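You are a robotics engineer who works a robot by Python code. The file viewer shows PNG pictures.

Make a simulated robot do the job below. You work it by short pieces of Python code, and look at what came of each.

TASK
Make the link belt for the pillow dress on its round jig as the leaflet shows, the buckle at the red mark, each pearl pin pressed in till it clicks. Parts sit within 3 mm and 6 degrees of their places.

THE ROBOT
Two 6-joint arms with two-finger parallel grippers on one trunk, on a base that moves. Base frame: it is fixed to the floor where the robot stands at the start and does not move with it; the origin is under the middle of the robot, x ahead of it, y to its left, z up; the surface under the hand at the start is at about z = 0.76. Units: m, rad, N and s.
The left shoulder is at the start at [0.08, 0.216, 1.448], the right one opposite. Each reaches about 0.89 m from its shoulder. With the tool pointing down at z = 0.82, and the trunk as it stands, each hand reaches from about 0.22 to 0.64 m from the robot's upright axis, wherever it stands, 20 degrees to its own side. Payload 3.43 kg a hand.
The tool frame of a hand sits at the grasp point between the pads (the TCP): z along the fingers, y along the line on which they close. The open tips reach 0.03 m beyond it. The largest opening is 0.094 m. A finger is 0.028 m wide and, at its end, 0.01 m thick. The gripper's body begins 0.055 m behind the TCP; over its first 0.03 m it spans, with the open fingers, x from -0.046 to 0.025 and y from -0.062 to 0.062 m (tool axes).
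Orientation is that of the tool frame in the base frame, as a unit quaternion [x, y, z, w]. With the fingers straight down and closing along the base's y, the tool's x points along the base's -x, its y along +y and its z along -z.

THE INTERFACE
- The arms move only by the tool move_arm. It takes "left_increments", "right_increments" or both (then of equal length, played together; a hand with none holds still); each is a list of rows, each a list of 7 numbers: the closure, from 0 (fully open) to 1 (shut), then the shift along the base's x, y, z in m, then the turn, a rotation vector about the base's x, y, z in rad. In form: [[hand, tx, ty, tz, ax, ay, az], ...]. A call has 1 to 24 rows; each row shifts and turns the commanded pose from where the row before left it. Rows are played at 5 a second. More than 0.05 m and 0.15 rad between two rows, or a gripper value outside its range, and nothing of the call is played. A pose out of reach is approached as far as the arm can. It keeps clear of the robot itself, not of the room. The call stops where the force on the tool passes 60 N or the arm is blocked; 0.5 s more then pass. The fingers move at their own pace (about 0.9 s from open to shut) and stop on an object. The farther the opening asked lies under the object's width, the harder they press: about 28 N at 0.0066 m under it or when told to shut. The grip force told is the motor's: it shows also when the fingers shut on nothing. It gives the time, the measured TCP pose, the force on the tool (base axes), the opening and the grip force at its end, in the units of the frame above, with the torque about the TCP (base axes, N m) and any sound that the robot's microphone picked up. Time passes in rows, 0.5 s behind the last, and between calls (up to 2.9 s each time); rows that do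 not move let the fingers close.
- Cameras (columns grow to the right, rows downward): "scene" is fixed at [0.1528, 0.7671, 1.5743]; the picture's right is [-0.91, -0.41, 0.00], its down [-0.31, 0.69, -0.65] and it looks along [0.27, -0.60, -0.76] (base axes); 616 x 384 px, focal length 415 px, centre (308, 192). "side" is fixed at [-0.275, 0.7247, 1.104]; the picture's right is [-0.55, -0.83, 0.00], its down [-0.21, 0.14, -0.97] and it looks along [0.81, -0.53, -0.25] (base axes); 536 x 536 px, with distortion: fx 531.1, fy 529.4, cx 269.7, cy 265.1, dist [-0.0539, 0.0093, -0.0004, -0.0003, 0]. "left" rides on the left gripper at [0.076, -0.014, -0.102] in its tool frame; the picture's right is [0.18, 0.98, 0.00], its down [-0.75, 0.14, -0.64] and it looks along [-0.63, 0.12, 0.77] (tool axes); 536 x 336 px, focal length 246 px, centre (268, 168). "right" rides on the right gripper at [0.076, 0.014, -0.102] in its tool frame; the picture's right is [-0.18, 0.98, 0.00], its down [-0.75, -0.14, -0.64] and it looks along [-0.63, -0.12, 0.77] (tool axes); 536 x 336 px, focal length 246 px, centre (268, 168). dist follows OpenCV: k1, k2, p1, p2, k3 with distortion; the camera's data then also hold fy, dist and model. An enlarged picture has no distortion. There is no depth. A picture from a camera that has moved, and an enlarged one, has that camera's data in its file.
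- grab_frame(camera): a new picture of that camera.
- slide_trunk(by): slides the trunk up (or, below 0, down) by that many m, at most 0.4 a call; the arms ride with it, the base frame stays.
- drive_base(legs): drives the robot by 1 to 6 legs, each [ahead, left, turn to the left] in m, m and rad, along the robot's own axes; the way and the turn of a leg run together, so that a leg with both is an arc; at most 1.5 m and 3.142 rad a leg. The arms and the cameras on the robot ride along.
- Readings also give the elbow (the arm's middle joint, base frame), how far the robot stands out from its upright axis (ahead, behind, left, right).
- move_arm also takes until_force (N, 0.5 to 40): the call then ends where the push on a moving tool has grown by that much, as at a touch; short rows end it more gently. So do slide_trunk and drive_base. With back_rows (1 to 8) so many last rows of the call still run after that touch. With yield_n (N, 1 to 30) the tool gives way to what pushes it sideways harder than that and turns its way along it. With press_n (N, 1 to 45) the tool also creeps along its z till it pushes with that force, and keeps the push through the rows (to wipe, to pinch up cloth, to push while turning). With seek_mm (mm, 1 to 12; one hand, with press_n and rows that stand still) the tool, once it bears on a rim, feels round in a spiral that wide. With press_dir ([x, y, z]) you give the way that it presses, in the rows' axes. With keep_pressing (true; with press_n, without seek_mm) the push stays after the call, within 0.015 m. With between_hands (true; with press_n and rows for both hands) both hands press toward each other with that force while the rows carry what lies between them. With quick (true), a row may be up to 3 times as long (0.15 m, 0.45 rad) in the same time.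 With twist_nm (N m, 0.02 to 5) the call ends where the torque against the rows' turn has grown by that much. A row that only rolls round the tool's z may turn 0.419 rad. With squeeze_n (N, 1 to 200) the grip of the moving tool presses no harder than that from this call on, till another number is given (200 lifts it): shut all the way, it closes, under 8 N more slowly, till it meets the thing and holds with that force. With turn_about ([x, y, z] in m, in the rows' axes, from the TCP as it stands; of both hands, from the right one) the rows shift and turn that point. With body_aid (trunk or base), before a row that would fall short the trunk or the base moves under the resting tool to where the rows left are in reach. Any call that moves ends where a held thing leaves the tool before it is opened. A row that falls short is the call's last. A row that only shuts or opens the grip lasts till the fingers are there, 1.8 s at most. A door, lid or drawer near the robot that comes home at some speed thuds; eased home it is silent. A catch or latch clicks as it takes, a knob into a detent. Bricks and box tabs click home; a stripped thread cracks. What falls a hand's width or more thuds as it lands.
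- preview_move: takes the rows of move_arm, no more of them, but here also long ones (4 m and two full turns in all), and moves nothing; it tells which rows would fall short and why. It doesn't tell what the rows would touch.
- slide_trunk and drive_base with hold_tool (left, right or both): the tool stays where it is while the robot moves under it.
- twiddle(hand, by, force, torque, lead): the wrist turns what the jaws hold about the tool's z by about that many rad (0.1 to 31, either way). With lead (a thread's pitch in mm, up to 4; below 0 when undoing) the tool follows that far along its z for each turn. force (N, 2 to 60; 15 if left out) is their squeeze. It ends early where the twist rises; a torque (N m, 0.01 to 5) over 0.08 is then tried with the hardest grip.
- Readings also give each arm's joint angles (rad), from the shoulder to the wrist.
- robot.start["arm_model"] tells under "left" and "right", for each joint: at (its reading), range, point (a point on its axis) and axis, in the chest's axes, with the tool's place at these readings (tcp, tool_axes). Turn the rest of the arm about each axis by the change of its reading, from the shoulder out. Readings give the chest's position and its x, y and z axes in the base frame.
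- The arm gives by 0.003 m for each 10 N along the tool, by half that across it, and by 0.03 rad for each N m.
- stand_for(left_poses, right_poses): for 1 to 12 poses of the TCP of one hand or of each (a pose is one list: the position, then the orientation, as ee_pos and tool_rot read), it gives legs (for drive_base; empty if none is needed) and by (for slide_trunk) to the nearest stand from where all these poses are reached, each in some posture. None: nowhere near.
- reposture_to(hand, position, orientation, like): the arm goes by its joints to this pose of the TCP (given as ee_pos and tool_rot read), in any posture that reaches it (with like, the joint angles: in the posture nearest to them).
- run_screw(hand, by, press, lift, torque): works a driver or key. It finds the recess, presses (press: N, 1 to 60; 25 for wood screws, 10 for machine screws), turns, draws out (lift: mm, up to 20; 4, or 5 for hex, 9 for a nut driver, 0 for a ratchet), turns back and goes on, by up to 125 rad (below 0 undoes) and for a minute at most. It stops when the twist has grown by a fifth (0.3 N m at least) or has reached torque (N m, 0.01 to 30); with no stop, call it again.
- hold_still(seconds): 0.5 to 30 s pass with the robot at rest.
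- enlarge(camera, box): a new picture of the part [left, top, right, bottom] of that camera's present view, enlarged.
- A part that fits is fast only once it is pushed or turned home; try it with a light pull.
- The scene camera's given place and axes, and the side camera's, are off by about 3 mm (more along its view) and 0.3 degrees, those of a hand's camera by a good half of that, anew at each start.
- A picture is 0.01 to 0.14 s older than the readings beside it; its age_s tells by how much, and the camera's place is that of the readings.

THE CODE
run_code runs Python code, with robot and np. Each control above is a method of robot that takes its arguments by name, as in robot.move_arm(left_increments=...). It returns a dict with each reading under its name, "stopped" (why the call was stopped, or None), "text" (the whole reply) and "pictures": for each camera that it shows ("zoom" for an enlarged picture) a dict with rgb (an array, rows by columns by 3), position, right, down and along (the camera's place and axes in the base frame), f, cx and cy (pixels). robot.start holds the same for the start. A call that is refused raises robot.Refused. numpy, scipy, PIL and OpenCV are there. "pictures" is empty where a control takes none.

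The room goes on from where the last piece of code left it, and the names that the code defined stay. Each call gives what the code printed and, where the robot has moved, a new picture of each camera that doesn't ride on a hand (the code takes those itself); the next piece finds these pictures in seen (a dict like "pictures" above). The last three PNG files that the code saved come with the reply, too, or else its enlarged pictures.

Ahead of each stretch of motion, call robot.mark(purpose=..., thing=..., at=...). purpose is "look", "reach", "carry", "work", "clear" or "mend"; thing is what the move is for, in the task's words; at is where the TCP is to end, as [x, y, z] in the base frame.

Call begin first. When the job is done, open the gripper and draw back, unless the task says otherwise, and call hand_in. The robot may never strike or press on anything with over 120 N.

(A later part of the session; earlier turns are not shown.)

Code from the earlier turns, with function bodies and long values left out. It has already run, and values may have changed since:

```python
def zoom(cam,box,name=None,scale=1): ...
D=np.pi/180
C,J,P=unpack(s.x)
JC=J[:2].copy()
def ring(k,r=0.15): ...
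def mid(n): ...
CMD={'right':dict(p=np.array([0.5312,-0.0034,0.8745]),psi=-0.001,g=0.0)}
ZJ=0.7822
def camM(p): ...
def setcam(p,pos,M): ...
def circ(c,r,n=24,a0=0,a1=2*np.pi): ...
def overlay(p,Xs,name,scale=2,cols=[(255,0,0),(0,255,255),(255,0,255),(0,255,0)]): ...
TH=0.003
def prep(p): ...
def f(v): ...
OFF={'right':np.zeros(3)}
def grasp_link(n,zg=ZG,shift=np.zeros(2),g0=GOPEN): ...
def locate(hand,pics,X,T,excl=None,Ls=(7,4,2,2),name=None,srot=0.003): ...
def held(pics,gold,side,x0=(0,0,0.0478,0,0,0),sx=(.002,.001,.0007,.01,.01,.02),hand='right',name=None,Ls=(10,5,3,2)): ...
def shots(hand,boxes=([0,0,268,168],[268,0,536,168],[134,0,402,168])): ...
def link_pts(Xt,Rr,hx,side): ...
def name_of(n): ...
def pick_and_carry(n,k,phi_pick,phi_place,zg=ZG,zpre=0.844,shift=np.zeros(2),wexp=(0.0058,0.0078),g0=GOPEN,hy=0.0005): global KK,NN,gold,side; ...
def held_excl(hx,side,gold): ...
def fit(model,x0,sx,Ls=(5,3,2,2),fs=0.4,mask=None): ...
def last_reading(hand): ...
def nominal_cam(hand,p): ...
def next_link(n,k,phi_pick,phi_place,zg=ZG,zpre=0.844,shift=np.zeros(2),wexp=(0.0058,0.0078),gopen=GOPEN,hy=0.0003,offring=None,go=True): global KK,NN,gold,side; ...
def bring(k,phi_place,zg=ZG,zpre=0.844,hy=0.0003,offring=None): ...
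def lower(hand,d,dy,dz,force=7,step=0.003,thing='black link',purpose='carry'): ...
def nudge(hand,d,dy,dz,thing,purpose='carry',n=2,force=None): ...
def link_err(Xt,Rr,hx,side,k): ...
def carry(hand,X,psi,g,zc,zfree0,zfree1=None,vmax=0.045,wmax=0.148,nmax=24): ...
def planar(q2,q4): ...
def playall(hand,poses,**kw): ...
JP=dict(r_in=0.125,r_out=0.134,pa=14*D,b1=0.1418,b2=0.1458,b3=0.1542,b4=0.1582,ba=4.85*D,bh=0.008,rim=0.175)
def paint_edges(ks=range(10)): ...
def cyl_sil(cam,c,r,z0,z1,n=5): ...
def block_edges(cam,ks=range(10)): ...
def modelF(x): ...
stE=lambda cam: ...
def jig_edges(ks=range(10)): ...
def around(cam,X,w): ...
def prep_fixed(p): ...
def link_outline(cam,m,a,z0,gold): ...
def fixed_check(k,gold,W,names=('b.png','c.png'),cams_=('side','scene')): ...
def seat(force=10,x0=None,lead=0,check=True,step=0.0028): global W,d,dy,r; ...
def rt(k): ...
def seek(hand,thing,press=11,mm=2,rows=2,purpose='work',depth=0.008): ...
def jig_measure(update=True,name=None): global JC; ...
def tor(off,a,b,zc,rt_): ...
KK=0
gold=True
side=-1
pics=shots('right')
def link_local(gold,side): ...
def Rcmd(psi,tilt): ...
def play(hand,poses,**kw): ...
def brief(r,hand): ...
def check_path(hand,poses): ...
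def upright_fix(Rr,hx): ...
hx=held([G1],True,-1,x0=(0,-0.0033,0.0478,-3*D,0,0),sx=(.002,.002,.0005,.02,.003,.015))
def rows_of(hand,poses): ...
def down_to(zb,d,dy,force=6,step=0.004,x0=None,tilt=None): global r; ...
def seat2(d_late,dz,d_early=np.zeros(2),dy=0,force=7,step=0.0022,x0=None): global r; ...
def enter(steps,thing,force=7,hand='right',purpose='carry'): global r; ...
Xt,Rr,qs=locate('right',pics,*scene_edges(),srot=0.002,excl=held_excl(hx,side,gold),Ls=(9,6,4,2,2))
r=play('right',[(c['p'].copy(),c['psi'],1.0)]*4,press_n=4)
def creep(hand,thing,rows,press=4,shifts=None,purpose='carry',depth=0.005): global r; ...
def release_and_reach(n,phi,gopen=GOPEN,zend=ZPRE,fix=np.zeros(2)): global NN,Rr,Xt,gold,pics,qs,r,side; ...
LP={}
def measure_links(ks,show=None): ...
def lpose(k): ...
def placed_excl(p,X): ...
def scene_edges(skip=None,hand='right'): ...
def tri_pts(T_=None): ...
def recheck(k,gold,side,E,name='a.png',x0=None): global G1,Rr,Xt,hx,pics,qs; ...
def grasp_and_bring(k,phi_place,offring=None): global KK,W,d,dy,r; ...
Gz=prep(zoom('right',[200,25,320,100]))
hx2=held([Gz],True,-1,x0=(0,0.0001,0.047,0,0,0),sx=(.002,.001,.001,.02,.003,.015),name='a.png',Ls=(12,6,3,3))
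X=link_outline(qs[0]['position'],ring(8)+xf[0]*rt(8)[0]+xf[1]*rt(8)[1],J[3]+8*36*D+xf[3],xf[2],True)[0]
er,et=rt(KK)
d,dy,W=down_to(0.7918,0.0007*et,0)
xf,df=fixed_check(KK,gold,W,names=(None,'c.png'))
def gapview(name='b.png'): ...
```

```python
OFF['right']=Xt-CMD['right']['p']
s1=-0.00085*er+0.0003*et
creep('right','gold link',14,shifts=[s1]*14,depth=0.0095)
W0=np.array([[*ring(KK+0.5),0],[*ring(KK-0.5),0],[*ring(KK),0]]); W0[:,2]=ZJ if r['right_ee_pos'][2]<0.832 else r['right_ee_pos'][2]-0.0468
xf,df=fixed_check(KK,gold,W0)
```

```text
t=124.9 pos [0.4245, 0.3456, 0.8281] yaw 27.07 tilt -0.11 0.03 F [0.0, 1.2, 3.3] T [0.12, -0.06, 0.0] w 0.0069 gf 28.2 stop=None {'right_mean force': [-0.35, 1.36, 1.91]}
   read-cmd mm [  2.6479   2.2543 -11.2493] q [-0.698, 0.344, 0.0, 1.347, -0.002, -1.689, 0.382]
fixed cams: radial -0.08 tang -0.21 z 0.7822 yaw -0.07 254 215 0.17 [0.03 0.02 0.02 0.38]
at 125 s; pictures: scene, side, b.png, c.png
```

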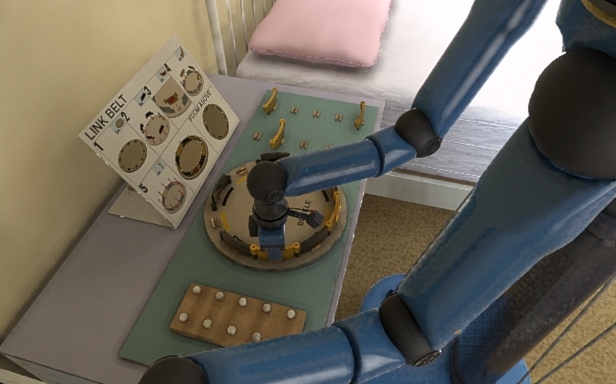

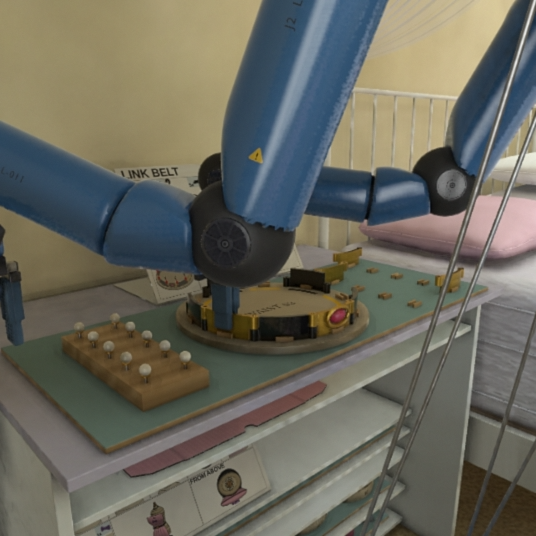

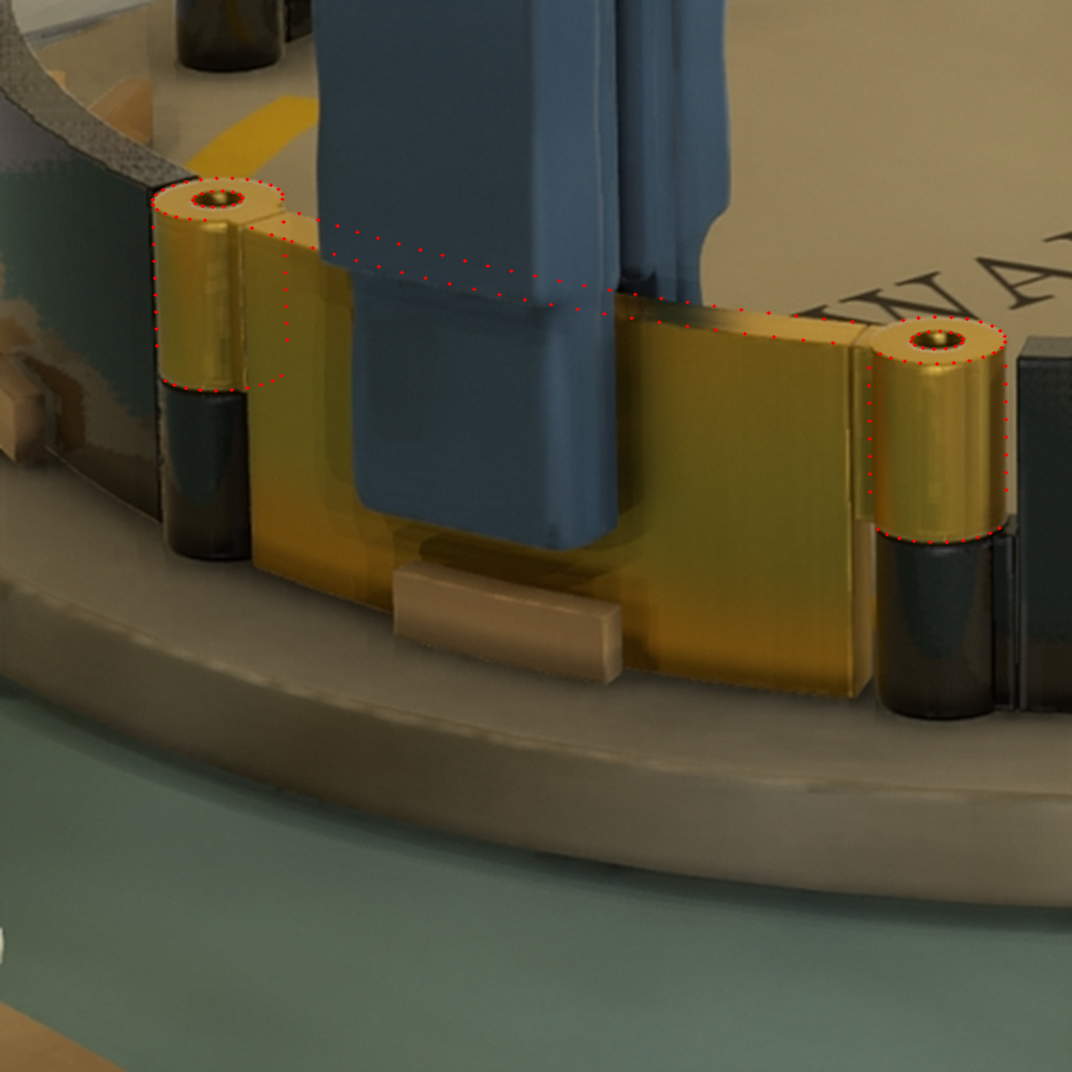

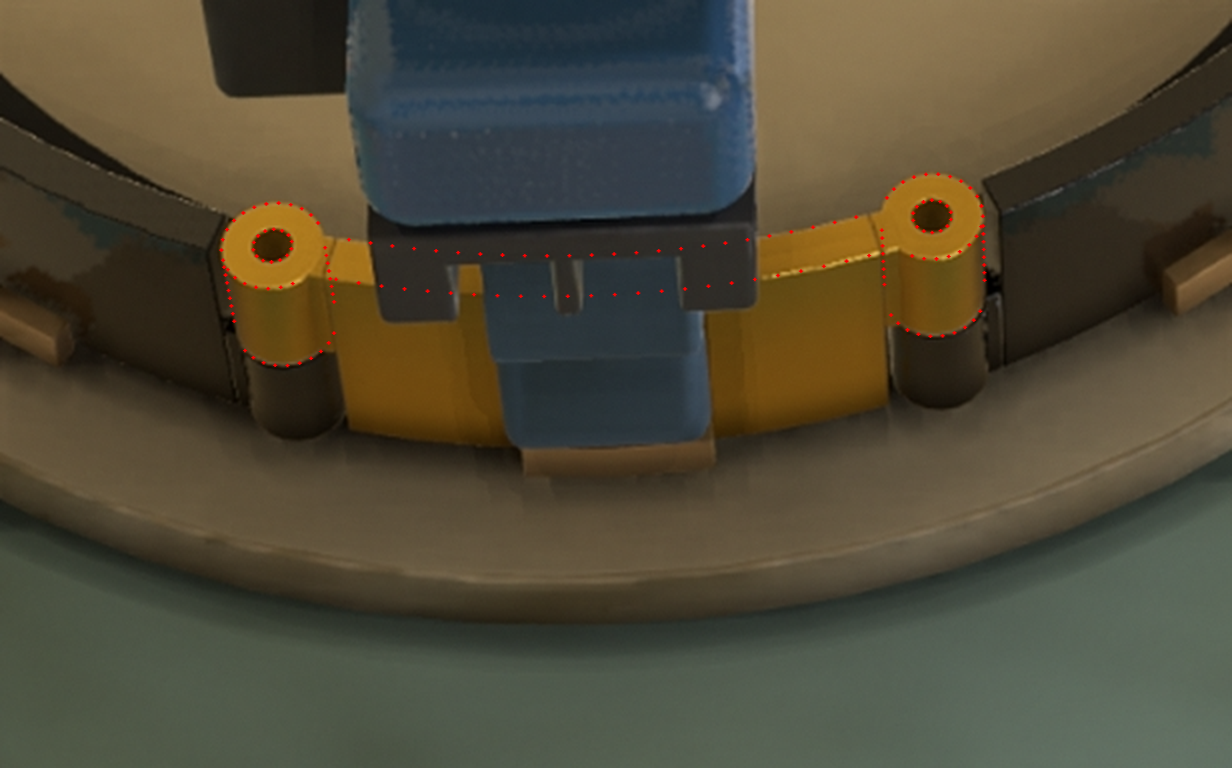

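```python
OFF['right']=np.array([0.0005,0.0012,-0.0005])
release_and_reach('F0',-90)
measure_links([7,8,9])
grasp_and_bring(2,-18,offring=[0,0.0005,0])
xf,df=fixed_check(KK,gold,W)
```

```text
t=125.7 pos [0.4249, 0.3453, 0.8275] yaw 27.07 tilt -0.14 -0.08 F [0.4, -0.4, -0.2] T [-0.02, -0.01, -0.04] w 0.0296 gf 0.1 stop=None {'right_mean force': [0.12, 0.34, 1.22]}
   read-cmd mm [ 3.0479  1.9543 -0.3   ] q [-0.698, 0.344, 0.0, 1.34, -0.002, -1.682, 0.382]
t=129.8 pos [0.4098, -0.1946, 0.8536] yaw -81.08 tilt 0.01 0.16 F [0.7, -0.8, -0.2] T [0.03, -0.02, -0.01] w 0.0296 gf 0.1 stop=None 
   read-cmd mm [1.6304 1.669  0.1   ] q [0.698, 0.002, 0.0, 1.871, 0.003, -1.874, 0.871]
locate: tcp [ 0.4094 -0.1946  0.8538] off mm [1.26 1.7  0.33] dyaw -0.15 tilt 0.10 0.32 n 279 inl 249 med 0.20 sd [0.42 0.43 0.12]
7 fixed cams: radial -0.31 tang -0.16 z 0.7821 yaw -0.12 216 108 0.69 [0.03 0.08 0.05 0.74]
8 fixed cams: radial -0.06 tang -0.20 z 0.7821 yaw -0.06 306 275 0.22 [0.02 0.02 0.02 0.4 ]
9 fixed cams: radial -0.31 tang 0.23 z 0.7821 yaw -0.07 220 115 0.67 [0.05 0.04 0.03 0.78]
t=131.8 pos [0.4101, -0.1954, 0.816] yaw -80.92 tilt 0.01 0.16 F [0.8, 0.6, 0.4] T [0.0, -0.03, -0.03] w 0.0069 gf 27.9 stop=None 
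   read-cmd mm [2.3985 1.3224 0.3337] q [0.7, -0.012, 0.0, 1.768, 0.002, -1.758, 0.869]
t=135.3 pos [0.4683, 0.0645, 0.8543] yaw -9.06 tilt -0.23 -0.02 F [-0.1, -0.4, -1.0] T [-0.03, -0.02, -0.02] w 0.0068 gf 28.4 stop=None 
   read-cmd mm [ 2.2426  1.3317 -1.3663] q [-0.061, 0.044, 0.0, 1.827, 0.0, -1.869, 0.374]
[-0.061, 0.044, 0.0, 1.827, 0.0, -1.869, 0.374] [[0.988, 0.1547, -0.0001], [-0.1547, 0.988, -0.0001], [0.0001, 0.0001, 1.0]]
held: mm [-0.63 -0.73 47.91] deg [-0.01 -0.01  0.01] n 91 inl 52 med 0.58 sd [0.05 0.06 0.18] [0.06 0.06 0.08]
locate: tcp [0.4668 0.0656 0.855 ] off mm [ 0.75  2.47 -0.69] dyaw -0.19 tilt -0.11 0.04 n 433 inl 397 med 0.19 sd [0.11 0.33 0.11]
lean fix deg [-0.04  0.11]
err mm (radial,tang) near [0.01 0.2 ] far [0.39 0.2 ] mid [0.2  0.17] ; turn needed 0.24 deg; bottom z [0.807  0.8072 0.8071]
fixed cams: radial -0.59 tang -0.05 z 0.8077 yaw -0.51 230 164 0.43 [0.05 0.05 0.04 0.52]
at 135 s; pictures: scene, side, a.png, b.png, c.png
```

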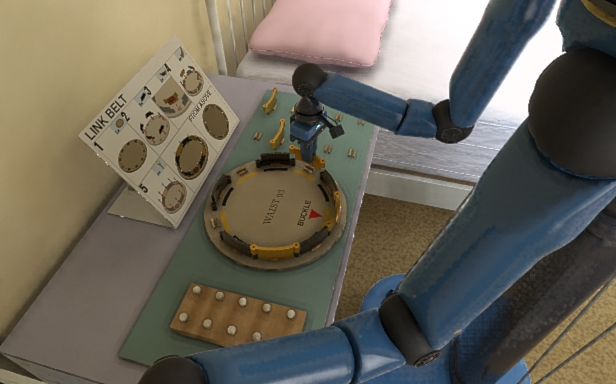

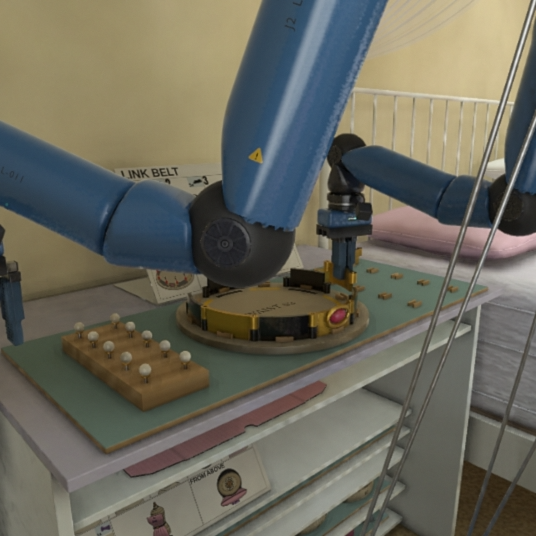

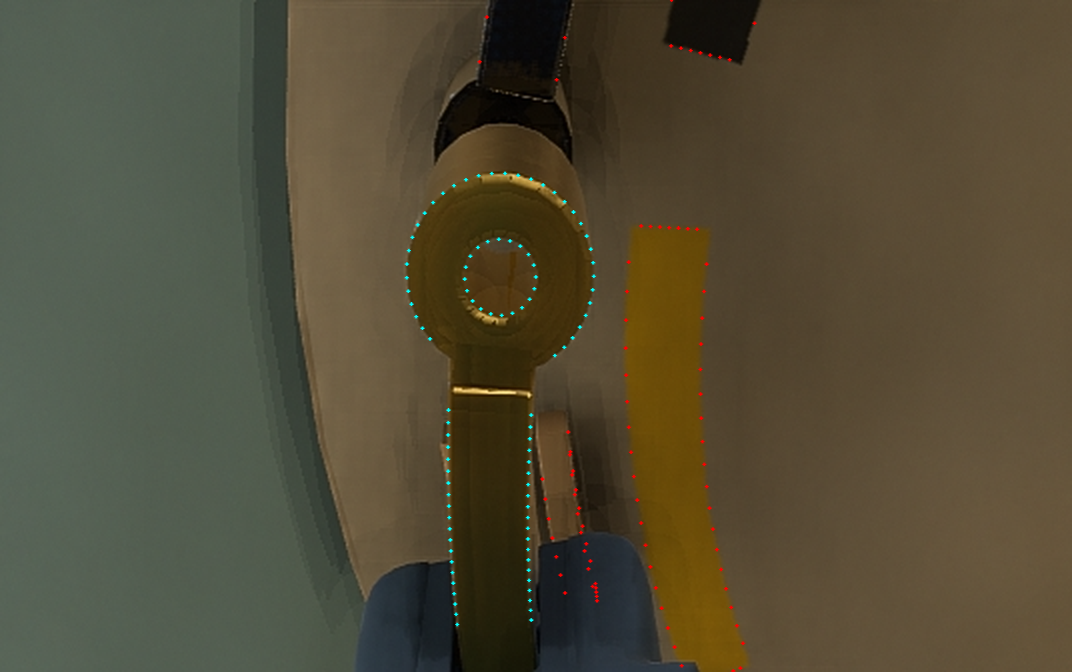

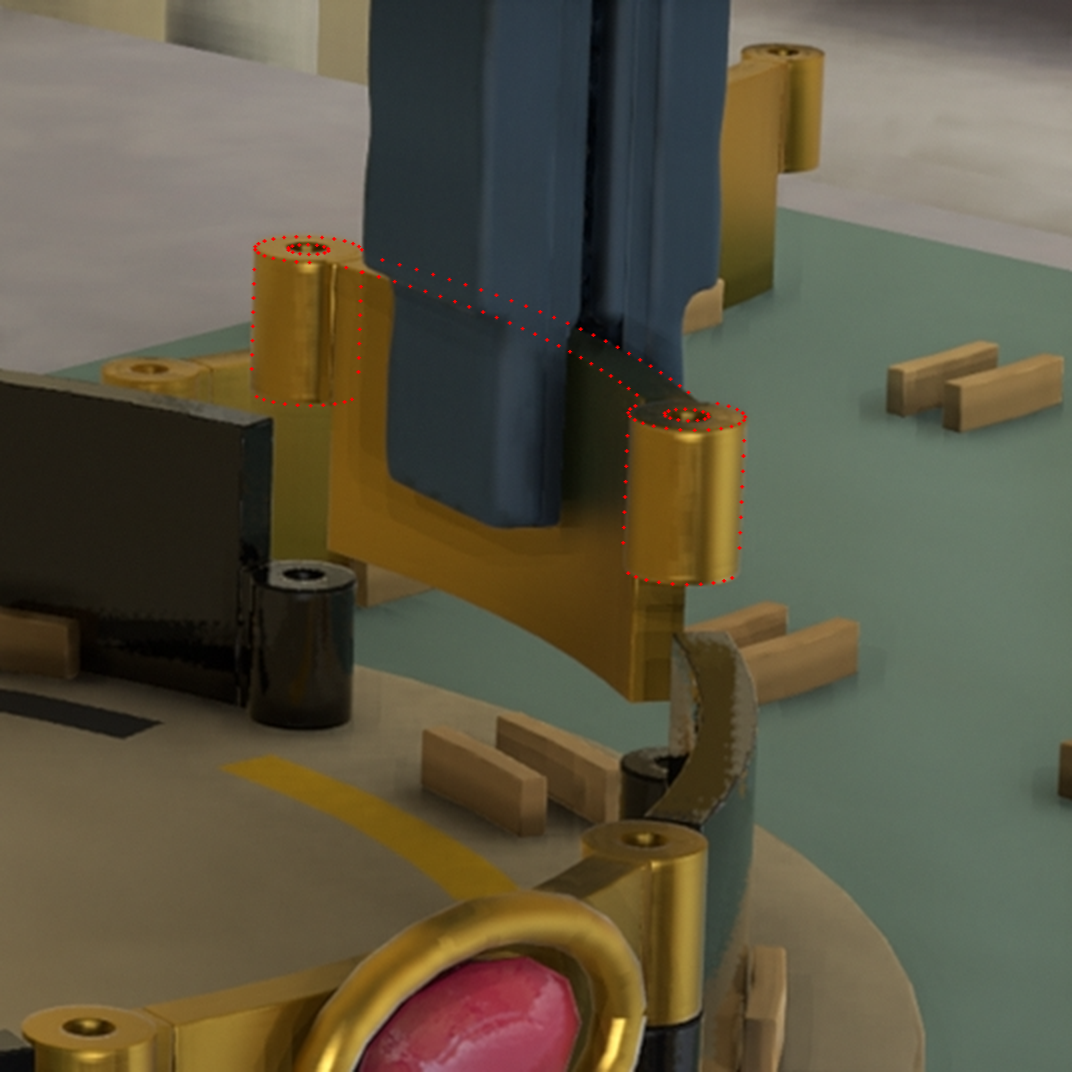

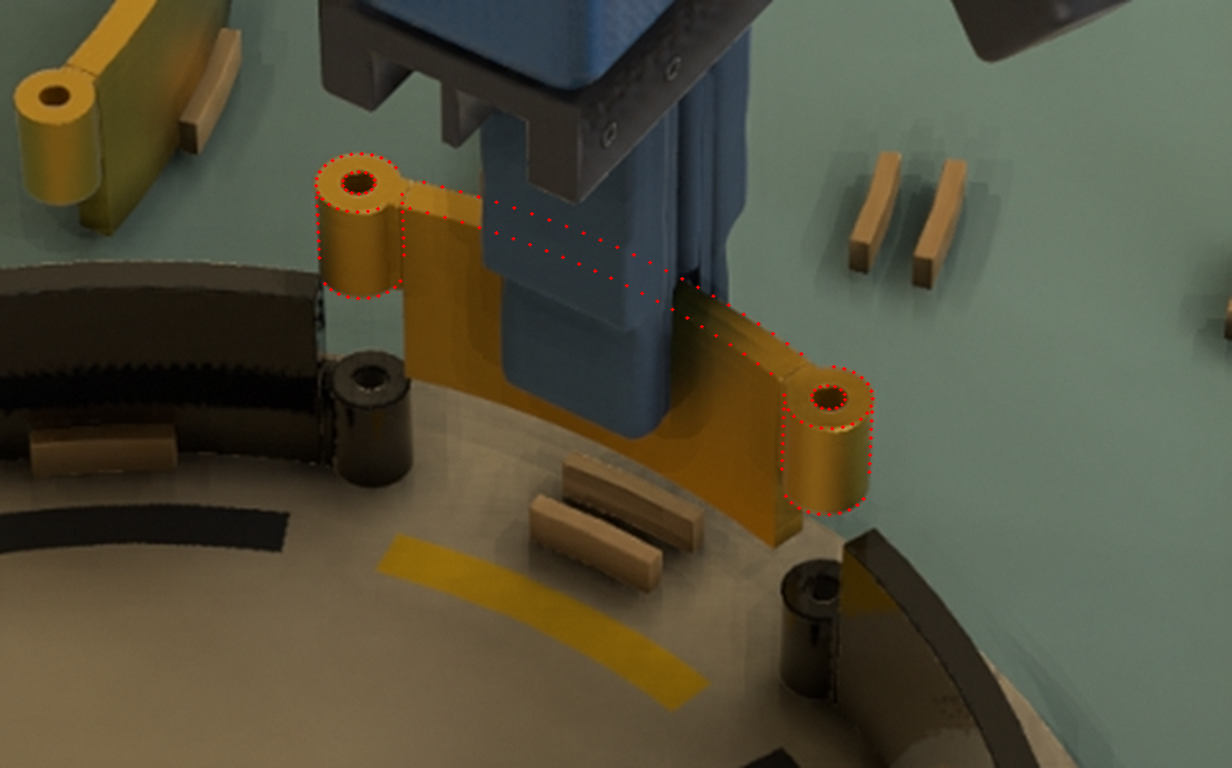

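```python
er,et=rt(KK); W[:,2]=0.8074
d,dy,W=down_to(0.7918,-0.0003*et,0.3*D)
xf,df=fixed_check(KK,gold,W,names=(None,'c.png')); gapview()
```

```text
t=136.6 pos [0.4676, 0.065, 0.8397] yaw -8.60 tilt -0.11 -0.01 F [0.1, -0.2, -0.4] T [-0.03, -0.02, -0.04] w 0.0068 gf 28.7 stop=None 
   read-cmd mm [ 1.839   1.7856 -0.3663] q [-0.061, 0.035, 0.0, 1.791, 0.0, -1.822, 0.367]
held: mm [-0.61 -0.73 47.79] deg [-0.01 -0.    0.03] n 93 inl 53 med 0.59 sd [0.05 0.06 0.18] [0.06 0.06 0.08]
locate: tcp [0.4662 0.0653 0.8396] off mm [ 0.47  2.09 -0.43] dyaw -0.04 tilt -0.17 0.06 n 353 inl 310 med 0.22 sd [0.11 0.32 0.11]
lean fix deg [-0.07  0.17]
err mm (radial,tang) near [ 0.73 -0.34] far [ 0.44 -0.35] mid [ 0.58 -0.32] ; turn needed -0.18 deg; bottom z [0.7917 0.792  0.7918]
fixed cams: radial -0.76 tang -0.88 z 0.7928 yaw -0.02 236 166 0.35 [0.05 0.06 0.05 0.5 ]
at 137 s; pictures: scene, side, a.png, c.png, b.png
```

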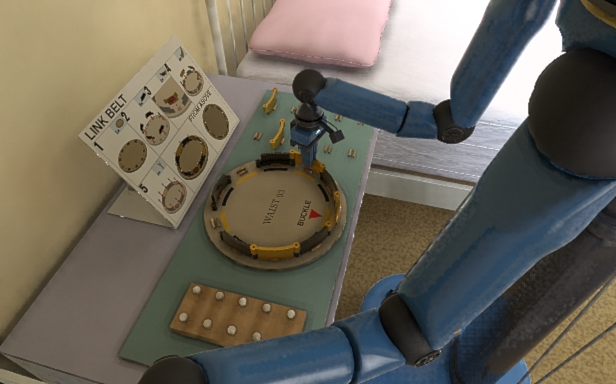

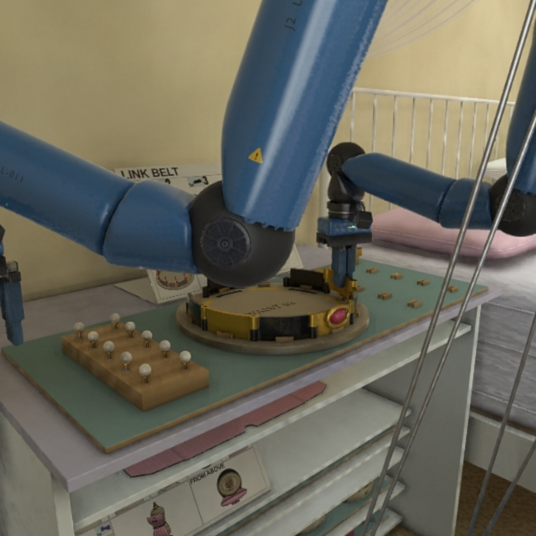

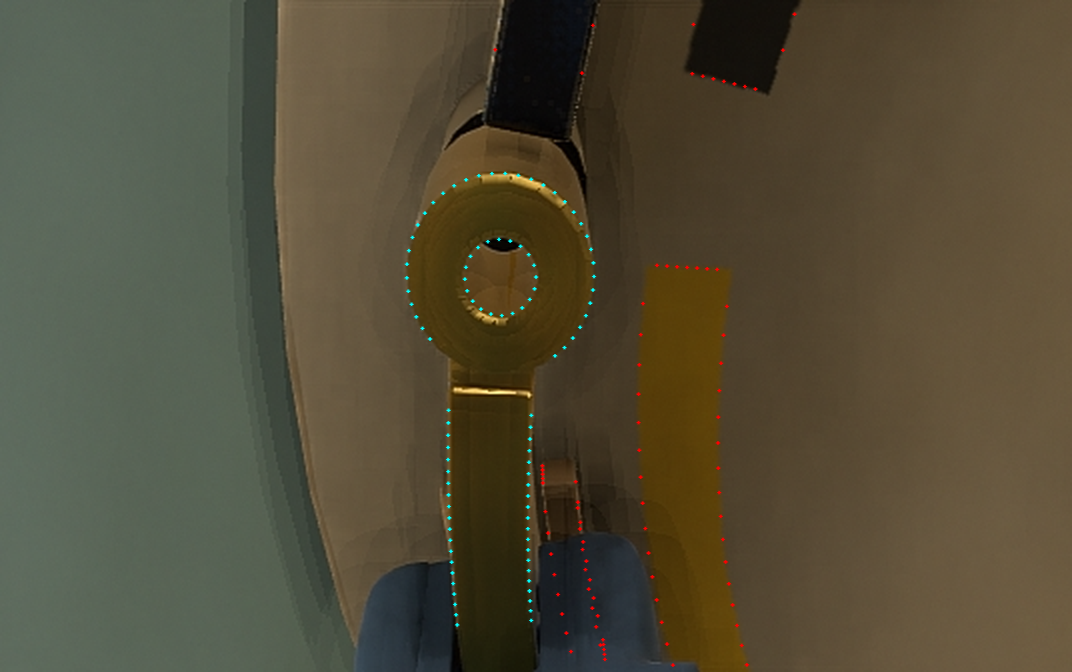

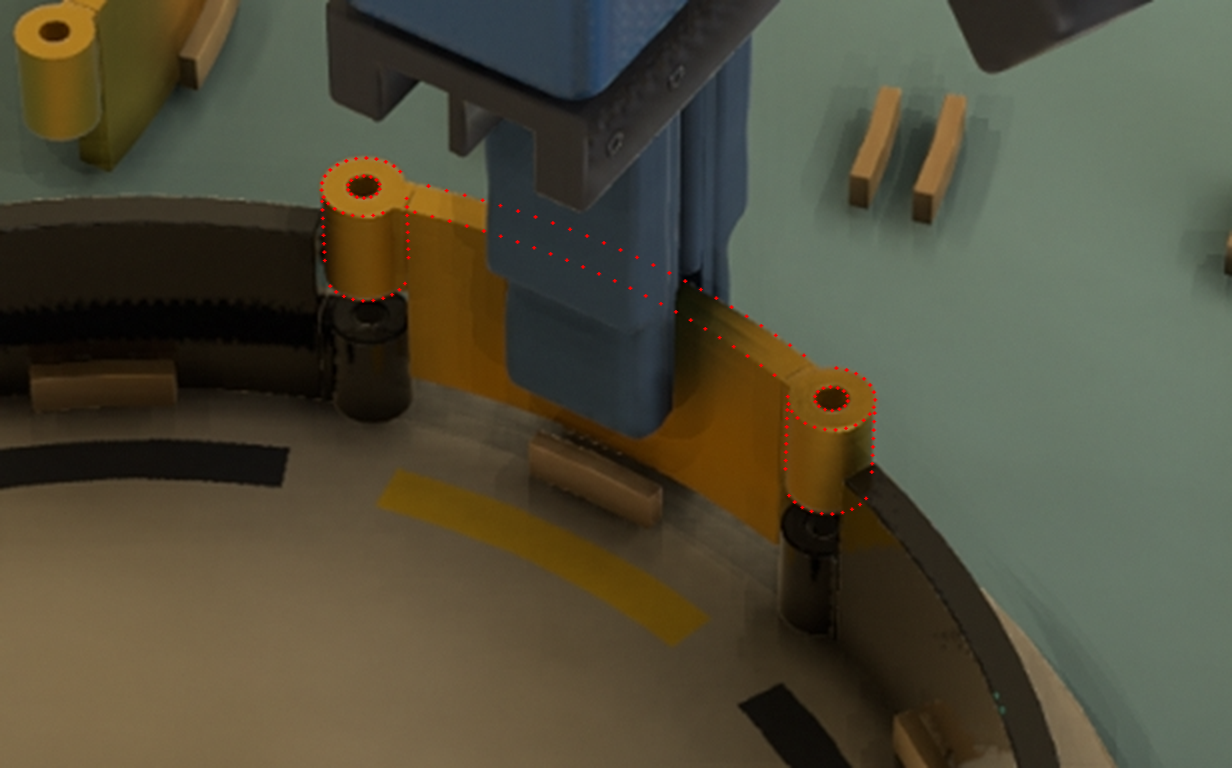

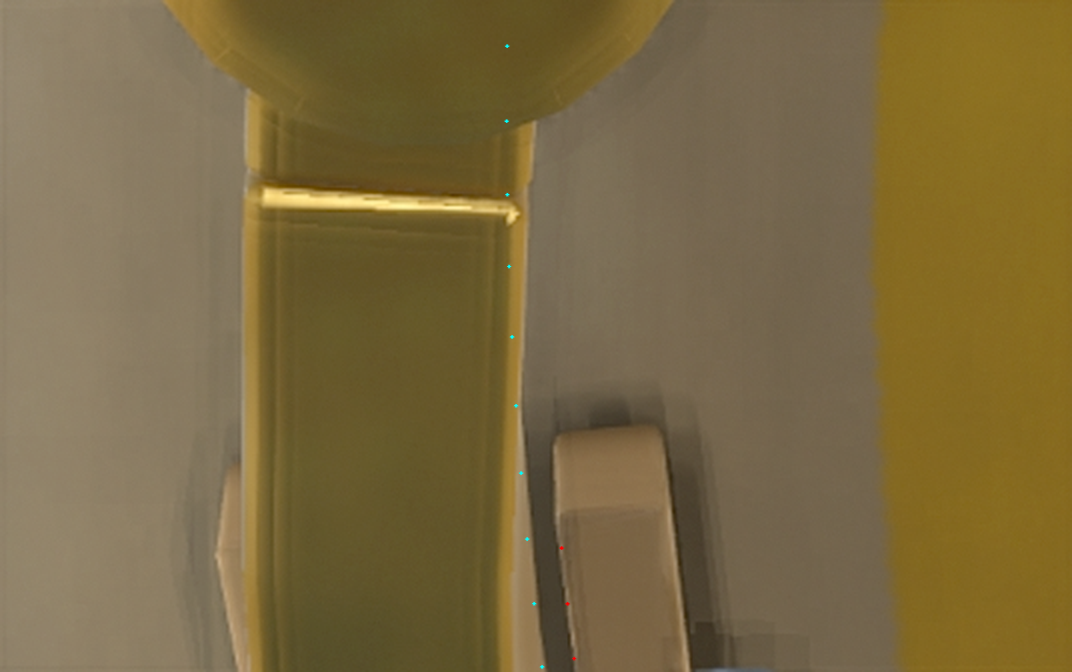

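```python
er,et=rt(KK)
OFF['right']=Xt-CMD['right']['p']; s1=-0.0005*er+0.0001*et
r=creep('right','gold link',14,shifts=[s1]*14,depth=0.0095)
W0=np.array([[*ring(KK+0.5),ZJ],[*ring(KK-0.5),ZJ],[*ring(KK),ZJ]])
x,_=fixed_check(KK,True,W0)
```

```text
t=139.6 pos [0.4686, 0.0648, 0.8298] yaw -8.60 tilt 0.11 0.01 F [0.5, -1.3, 5.3] T [-0.01, 0.2, 0.0] w 0.0068 gf 28.5 stop=None {'right_mean force': [0.06, -0.23, 1.43]}
   read-cmd mm [  2.6634   1.1069 -10.2663] q [-0.059, 0.037, 0.0, 1.756, 0.002, -1.794, 0.365]
fixed cams: radial -0.45 tang 0.42 z 0.7822 yaw 0.10 236 196 0.29 [0.04 0.05 0.03 0.53]
at 140 s; pictures: scene, side, b.png, c.png
```

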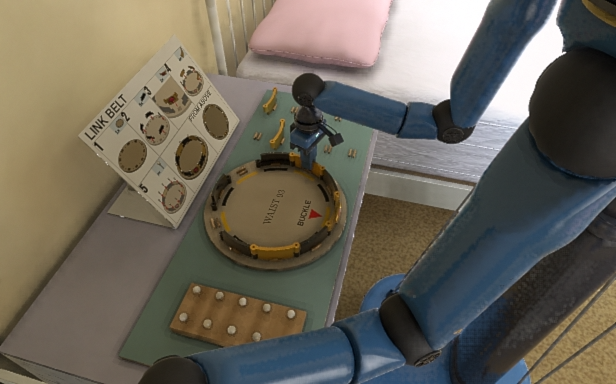

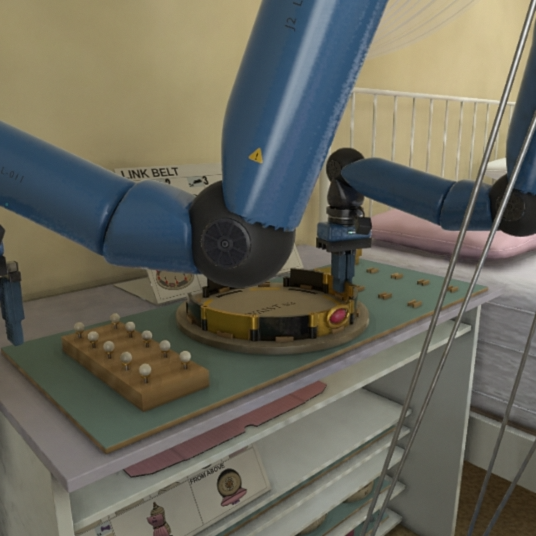

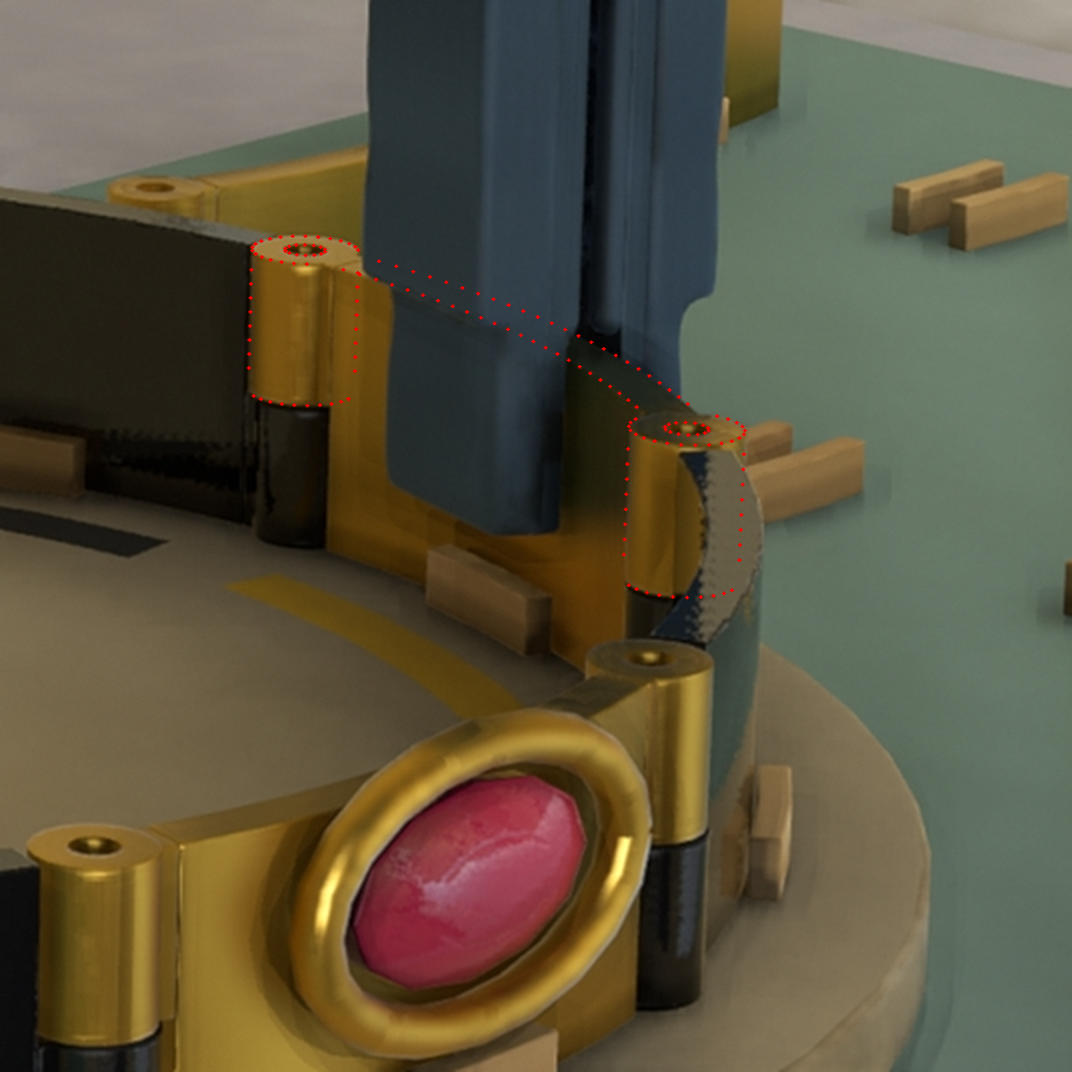

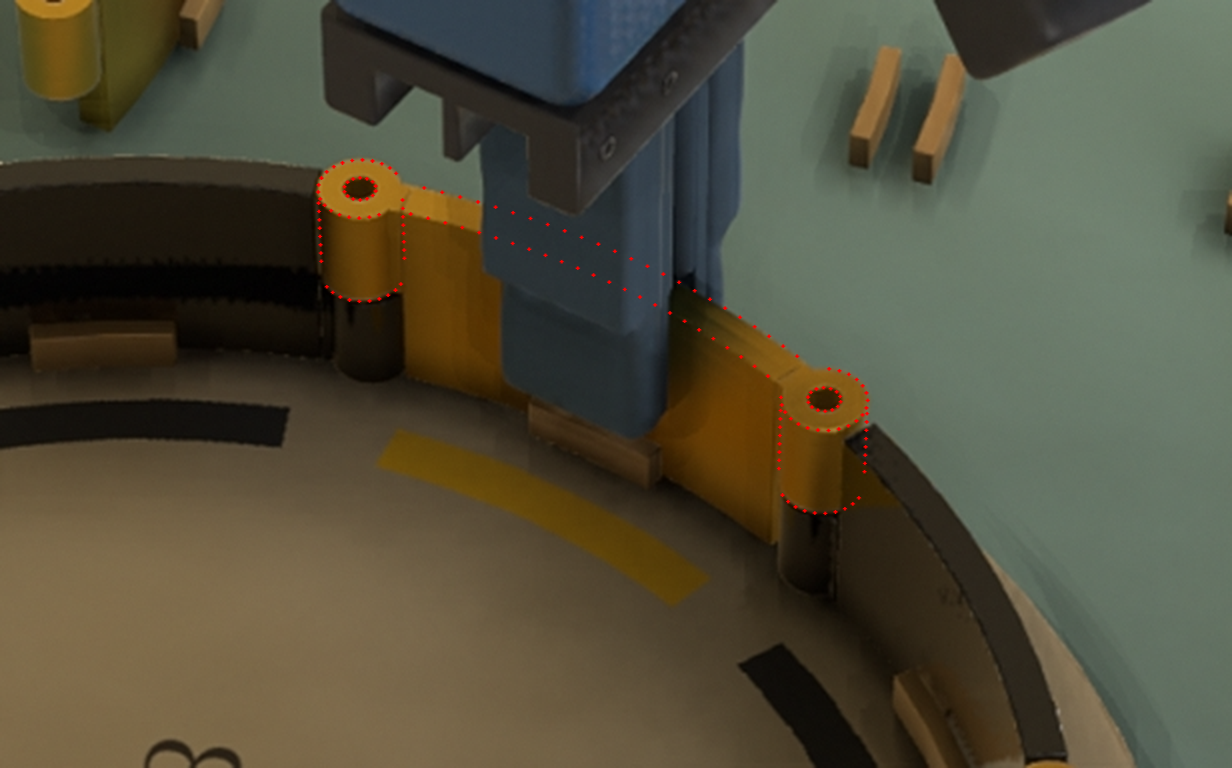

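```python
LP[2]=x
measure_links([1,3],show=3)
print({k:np.round(v*1000,2) for k,v in LP.items()})
around('side',np.r_[ring(2.5),0.805],40)
```

```text
1 fixed cams: radial -0.12 tang 0.19 z 0.7818 yaw -0.32 199 76 0.86 [0.03 0.11 0.06 0.72]
3 fixed cams: radial -0.28 tang -0.91 z 0.7822 yaw -0.15 232 145 0.53 [0.08 0.04 0.04 1.35]
{3: array([ -0.28,  -0.91, 782.17,  -2.64]), 7: array([ -0.31,  -0.16, 782.11,  -2.1 ]), 5: array([ -0.3 ,  -0.19, 782.17,   4.98]), 1: array([ -0.12,   0.19, 781.8 ,  -5.66]), 9: array([ -0.31,   0.23, 782.14,  -1.22]), 0: array([ -0.36,  -0.  , 782.06,   1.03]), 8: array([ -0.06,  -0.2 , 782.14,  -1.13]), 2: array([ -0.45,   0.42, 782.22,   1.8 ])}
at 140 s; pictures: b.png, c.png
```

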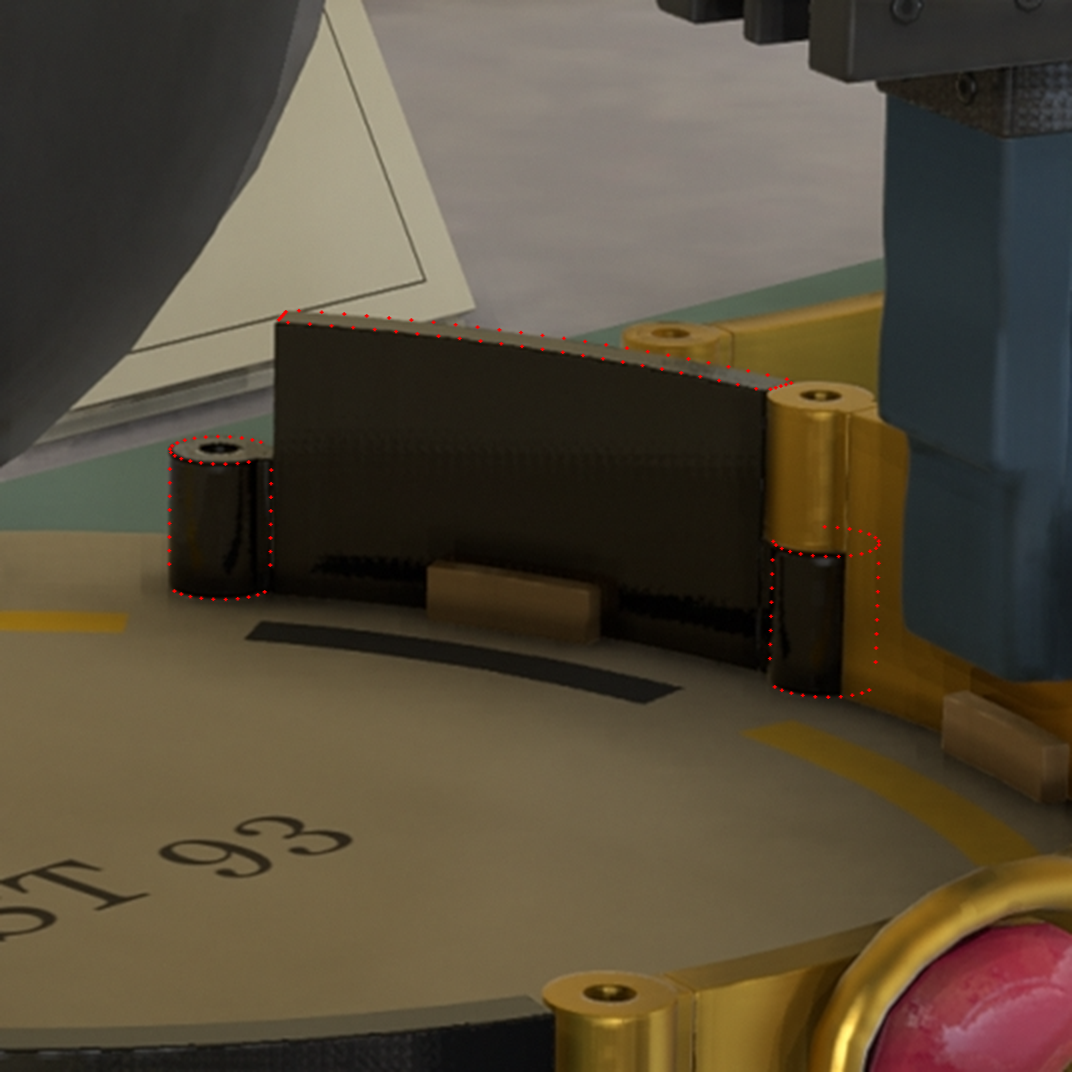

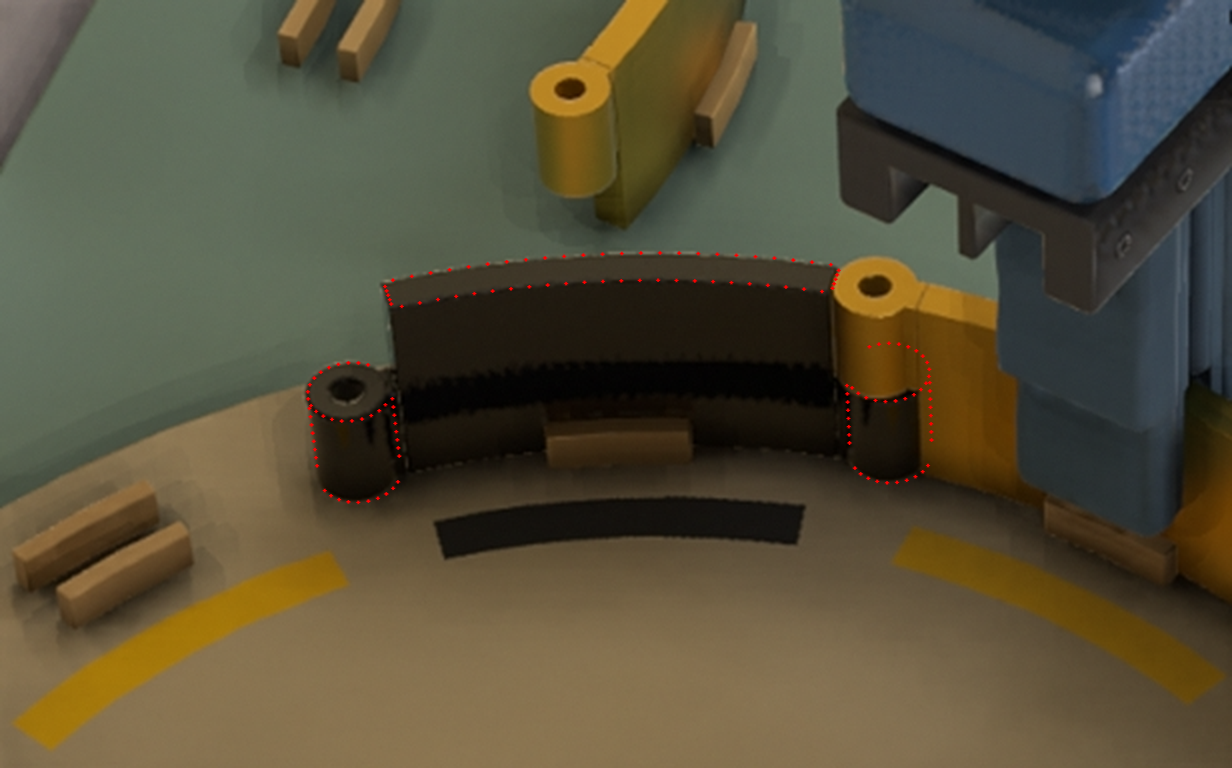

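```python
c=CMD['right']; p0=c['p'].copy(); s=np.r_[-0.00075*et,0.0004]
robot.mark(purpose='carry',thing='gold link',at=list(map(float,p0+s)))
r=play('right',[(p0+s*0.6,c['psi'],1.0),(p0+s,c['psi'],1.0)])
x,_=fixed_check(KK,True,W0,names=(None,None)); LP[2]=x
measure_links([3]); print(JP)
```

```text
t=140.1 pos [0.4697, 0.0651, 0.8304] yaw -8.60 tilt 0.00 -0.00 F [0.2, -1.3, 3.9] T [0.0, 0.11, 0.0] w 0.0068 gf 27.7 stop=None 
   read-cmd mm [4.5044 1.2916 0.5   ] q [-0.063, 0.033, 0.0, 1.761, 0.0, -1.794, 0.368]
fixed cams: radial -0.56 tang -0.04 z 0.7823 yaw 0.04 222 187 0.37 [0.05 0.06 0.04 0.62]
3 fixed cams: radial -0.36 tang -1.00 z 0.7822 yaw -0.10 228 145 0.51 [0.09 0.05 0.04 1.25]
{'r_in': np.float64(0.12448274872627392), 'r_out': np.float64(0.1339996099689522), 'pa': np.float64(0.24484884739416146), 'b1': np.float64(0.1419949341729724), 'b2': np.float64(0.14585513770036218), 'b3': np.float64(0.1541448622996378), 'b4': np.float64(0.15800506582702759), 'ba': np.float64(0.08624939201260287), 'bh': np.float64(0.007778840569498448), 'rim': 0.175}
at 140 s; pictures: scene, side, 450_zoom.png, 451_zoom.png, 452_zoom.png
```

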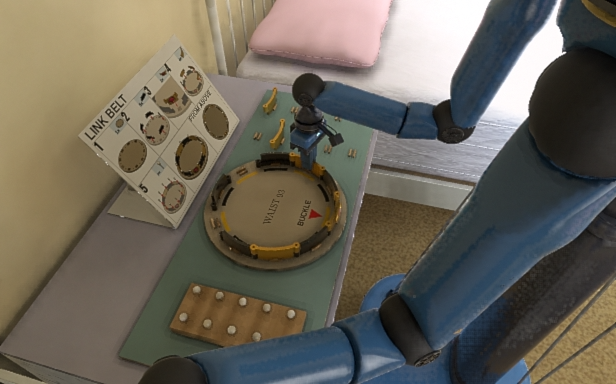

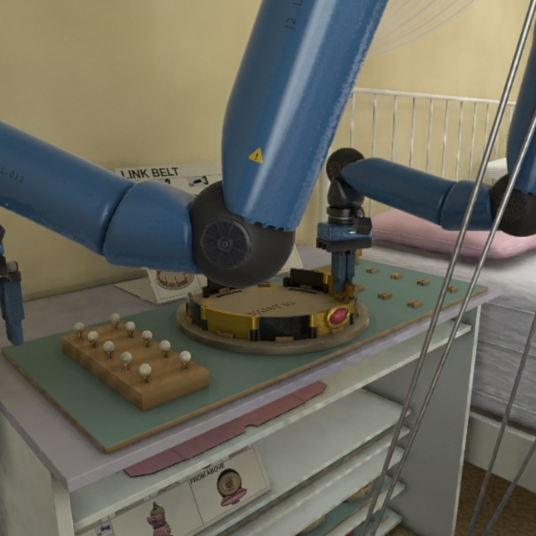

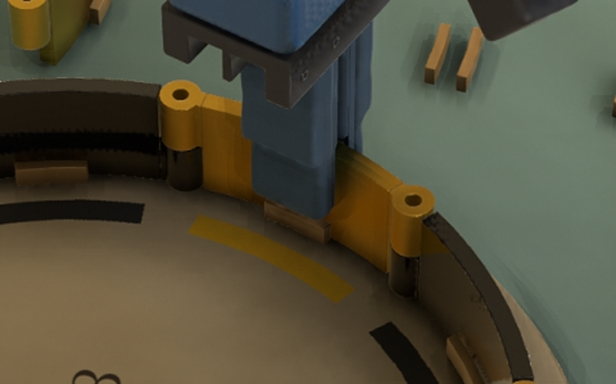

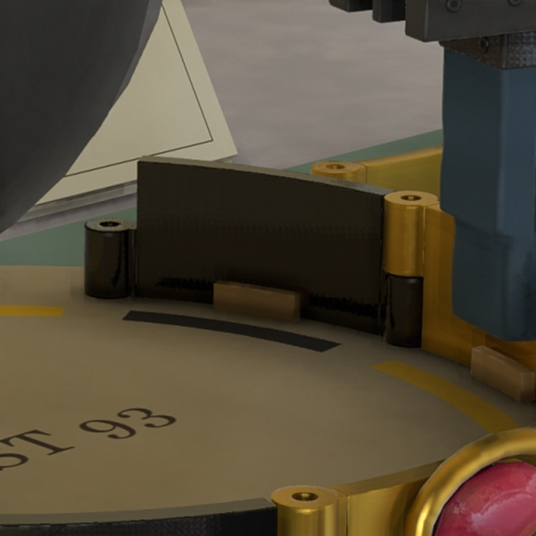

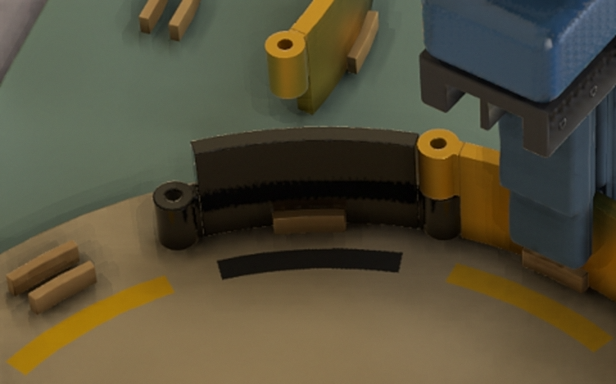

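```python
OFF['right']=np.array([0.0012,0.0018,-0.0005])
release_and_reach('N3',-90)
print('err to link',(Xt[:2]-mid('N3'))*1000)
measure_links([2],show=2)
```

```text
t=141.3 pos [0.4698, 0.0652, 0.8301] yaw -8.60 tilt 0.00 -0.00 F [0.5, 0.5, -0.4] T [0.0, 0.04, -0.02] w 0.0299 gf 0.2 stop=None {'right_mean force': [-0.23, -0.15, 0.33]}
   read-cmd mm [4.6044 1.3916 0.2   ] q [-0.061, 0.033, 0.0, 1.759, 0.0, -1.792, 0.367]
t=144.2 pos [0.5948, -0.0198, 0.8516] yaw -80.76 tilt 0.34 0.14 F [0.1, 0.4, 0.5] T [0.0, 0.01, 0.02] w 0.0299 gf 0.0 stop=None 
   read-cmd mm [ 2.9133  0.6959 -1.9   ] q [0.166, 0.374, 0.0, 1.374, 0.002, -1.752, 1.4]
locate: tcp [ 0.5936 -0.0183  0.8525] off mm [ 1.7   2.21 -1.02] dyaw 0.07 tilt 0.36 0.02 n 278 inl 248 med 0.18 sd [0.42 0.41 0.11]
err to link [0.5013 0.4102]
2 fixed cams: radial -0.62 tang -0.25 z 0.7822 yaw 0.18 286 257 0.28 [0.04 0.05 0.03 0.56]
at 144 s; pictures: scene, side, a.png, b.png, c.png
```

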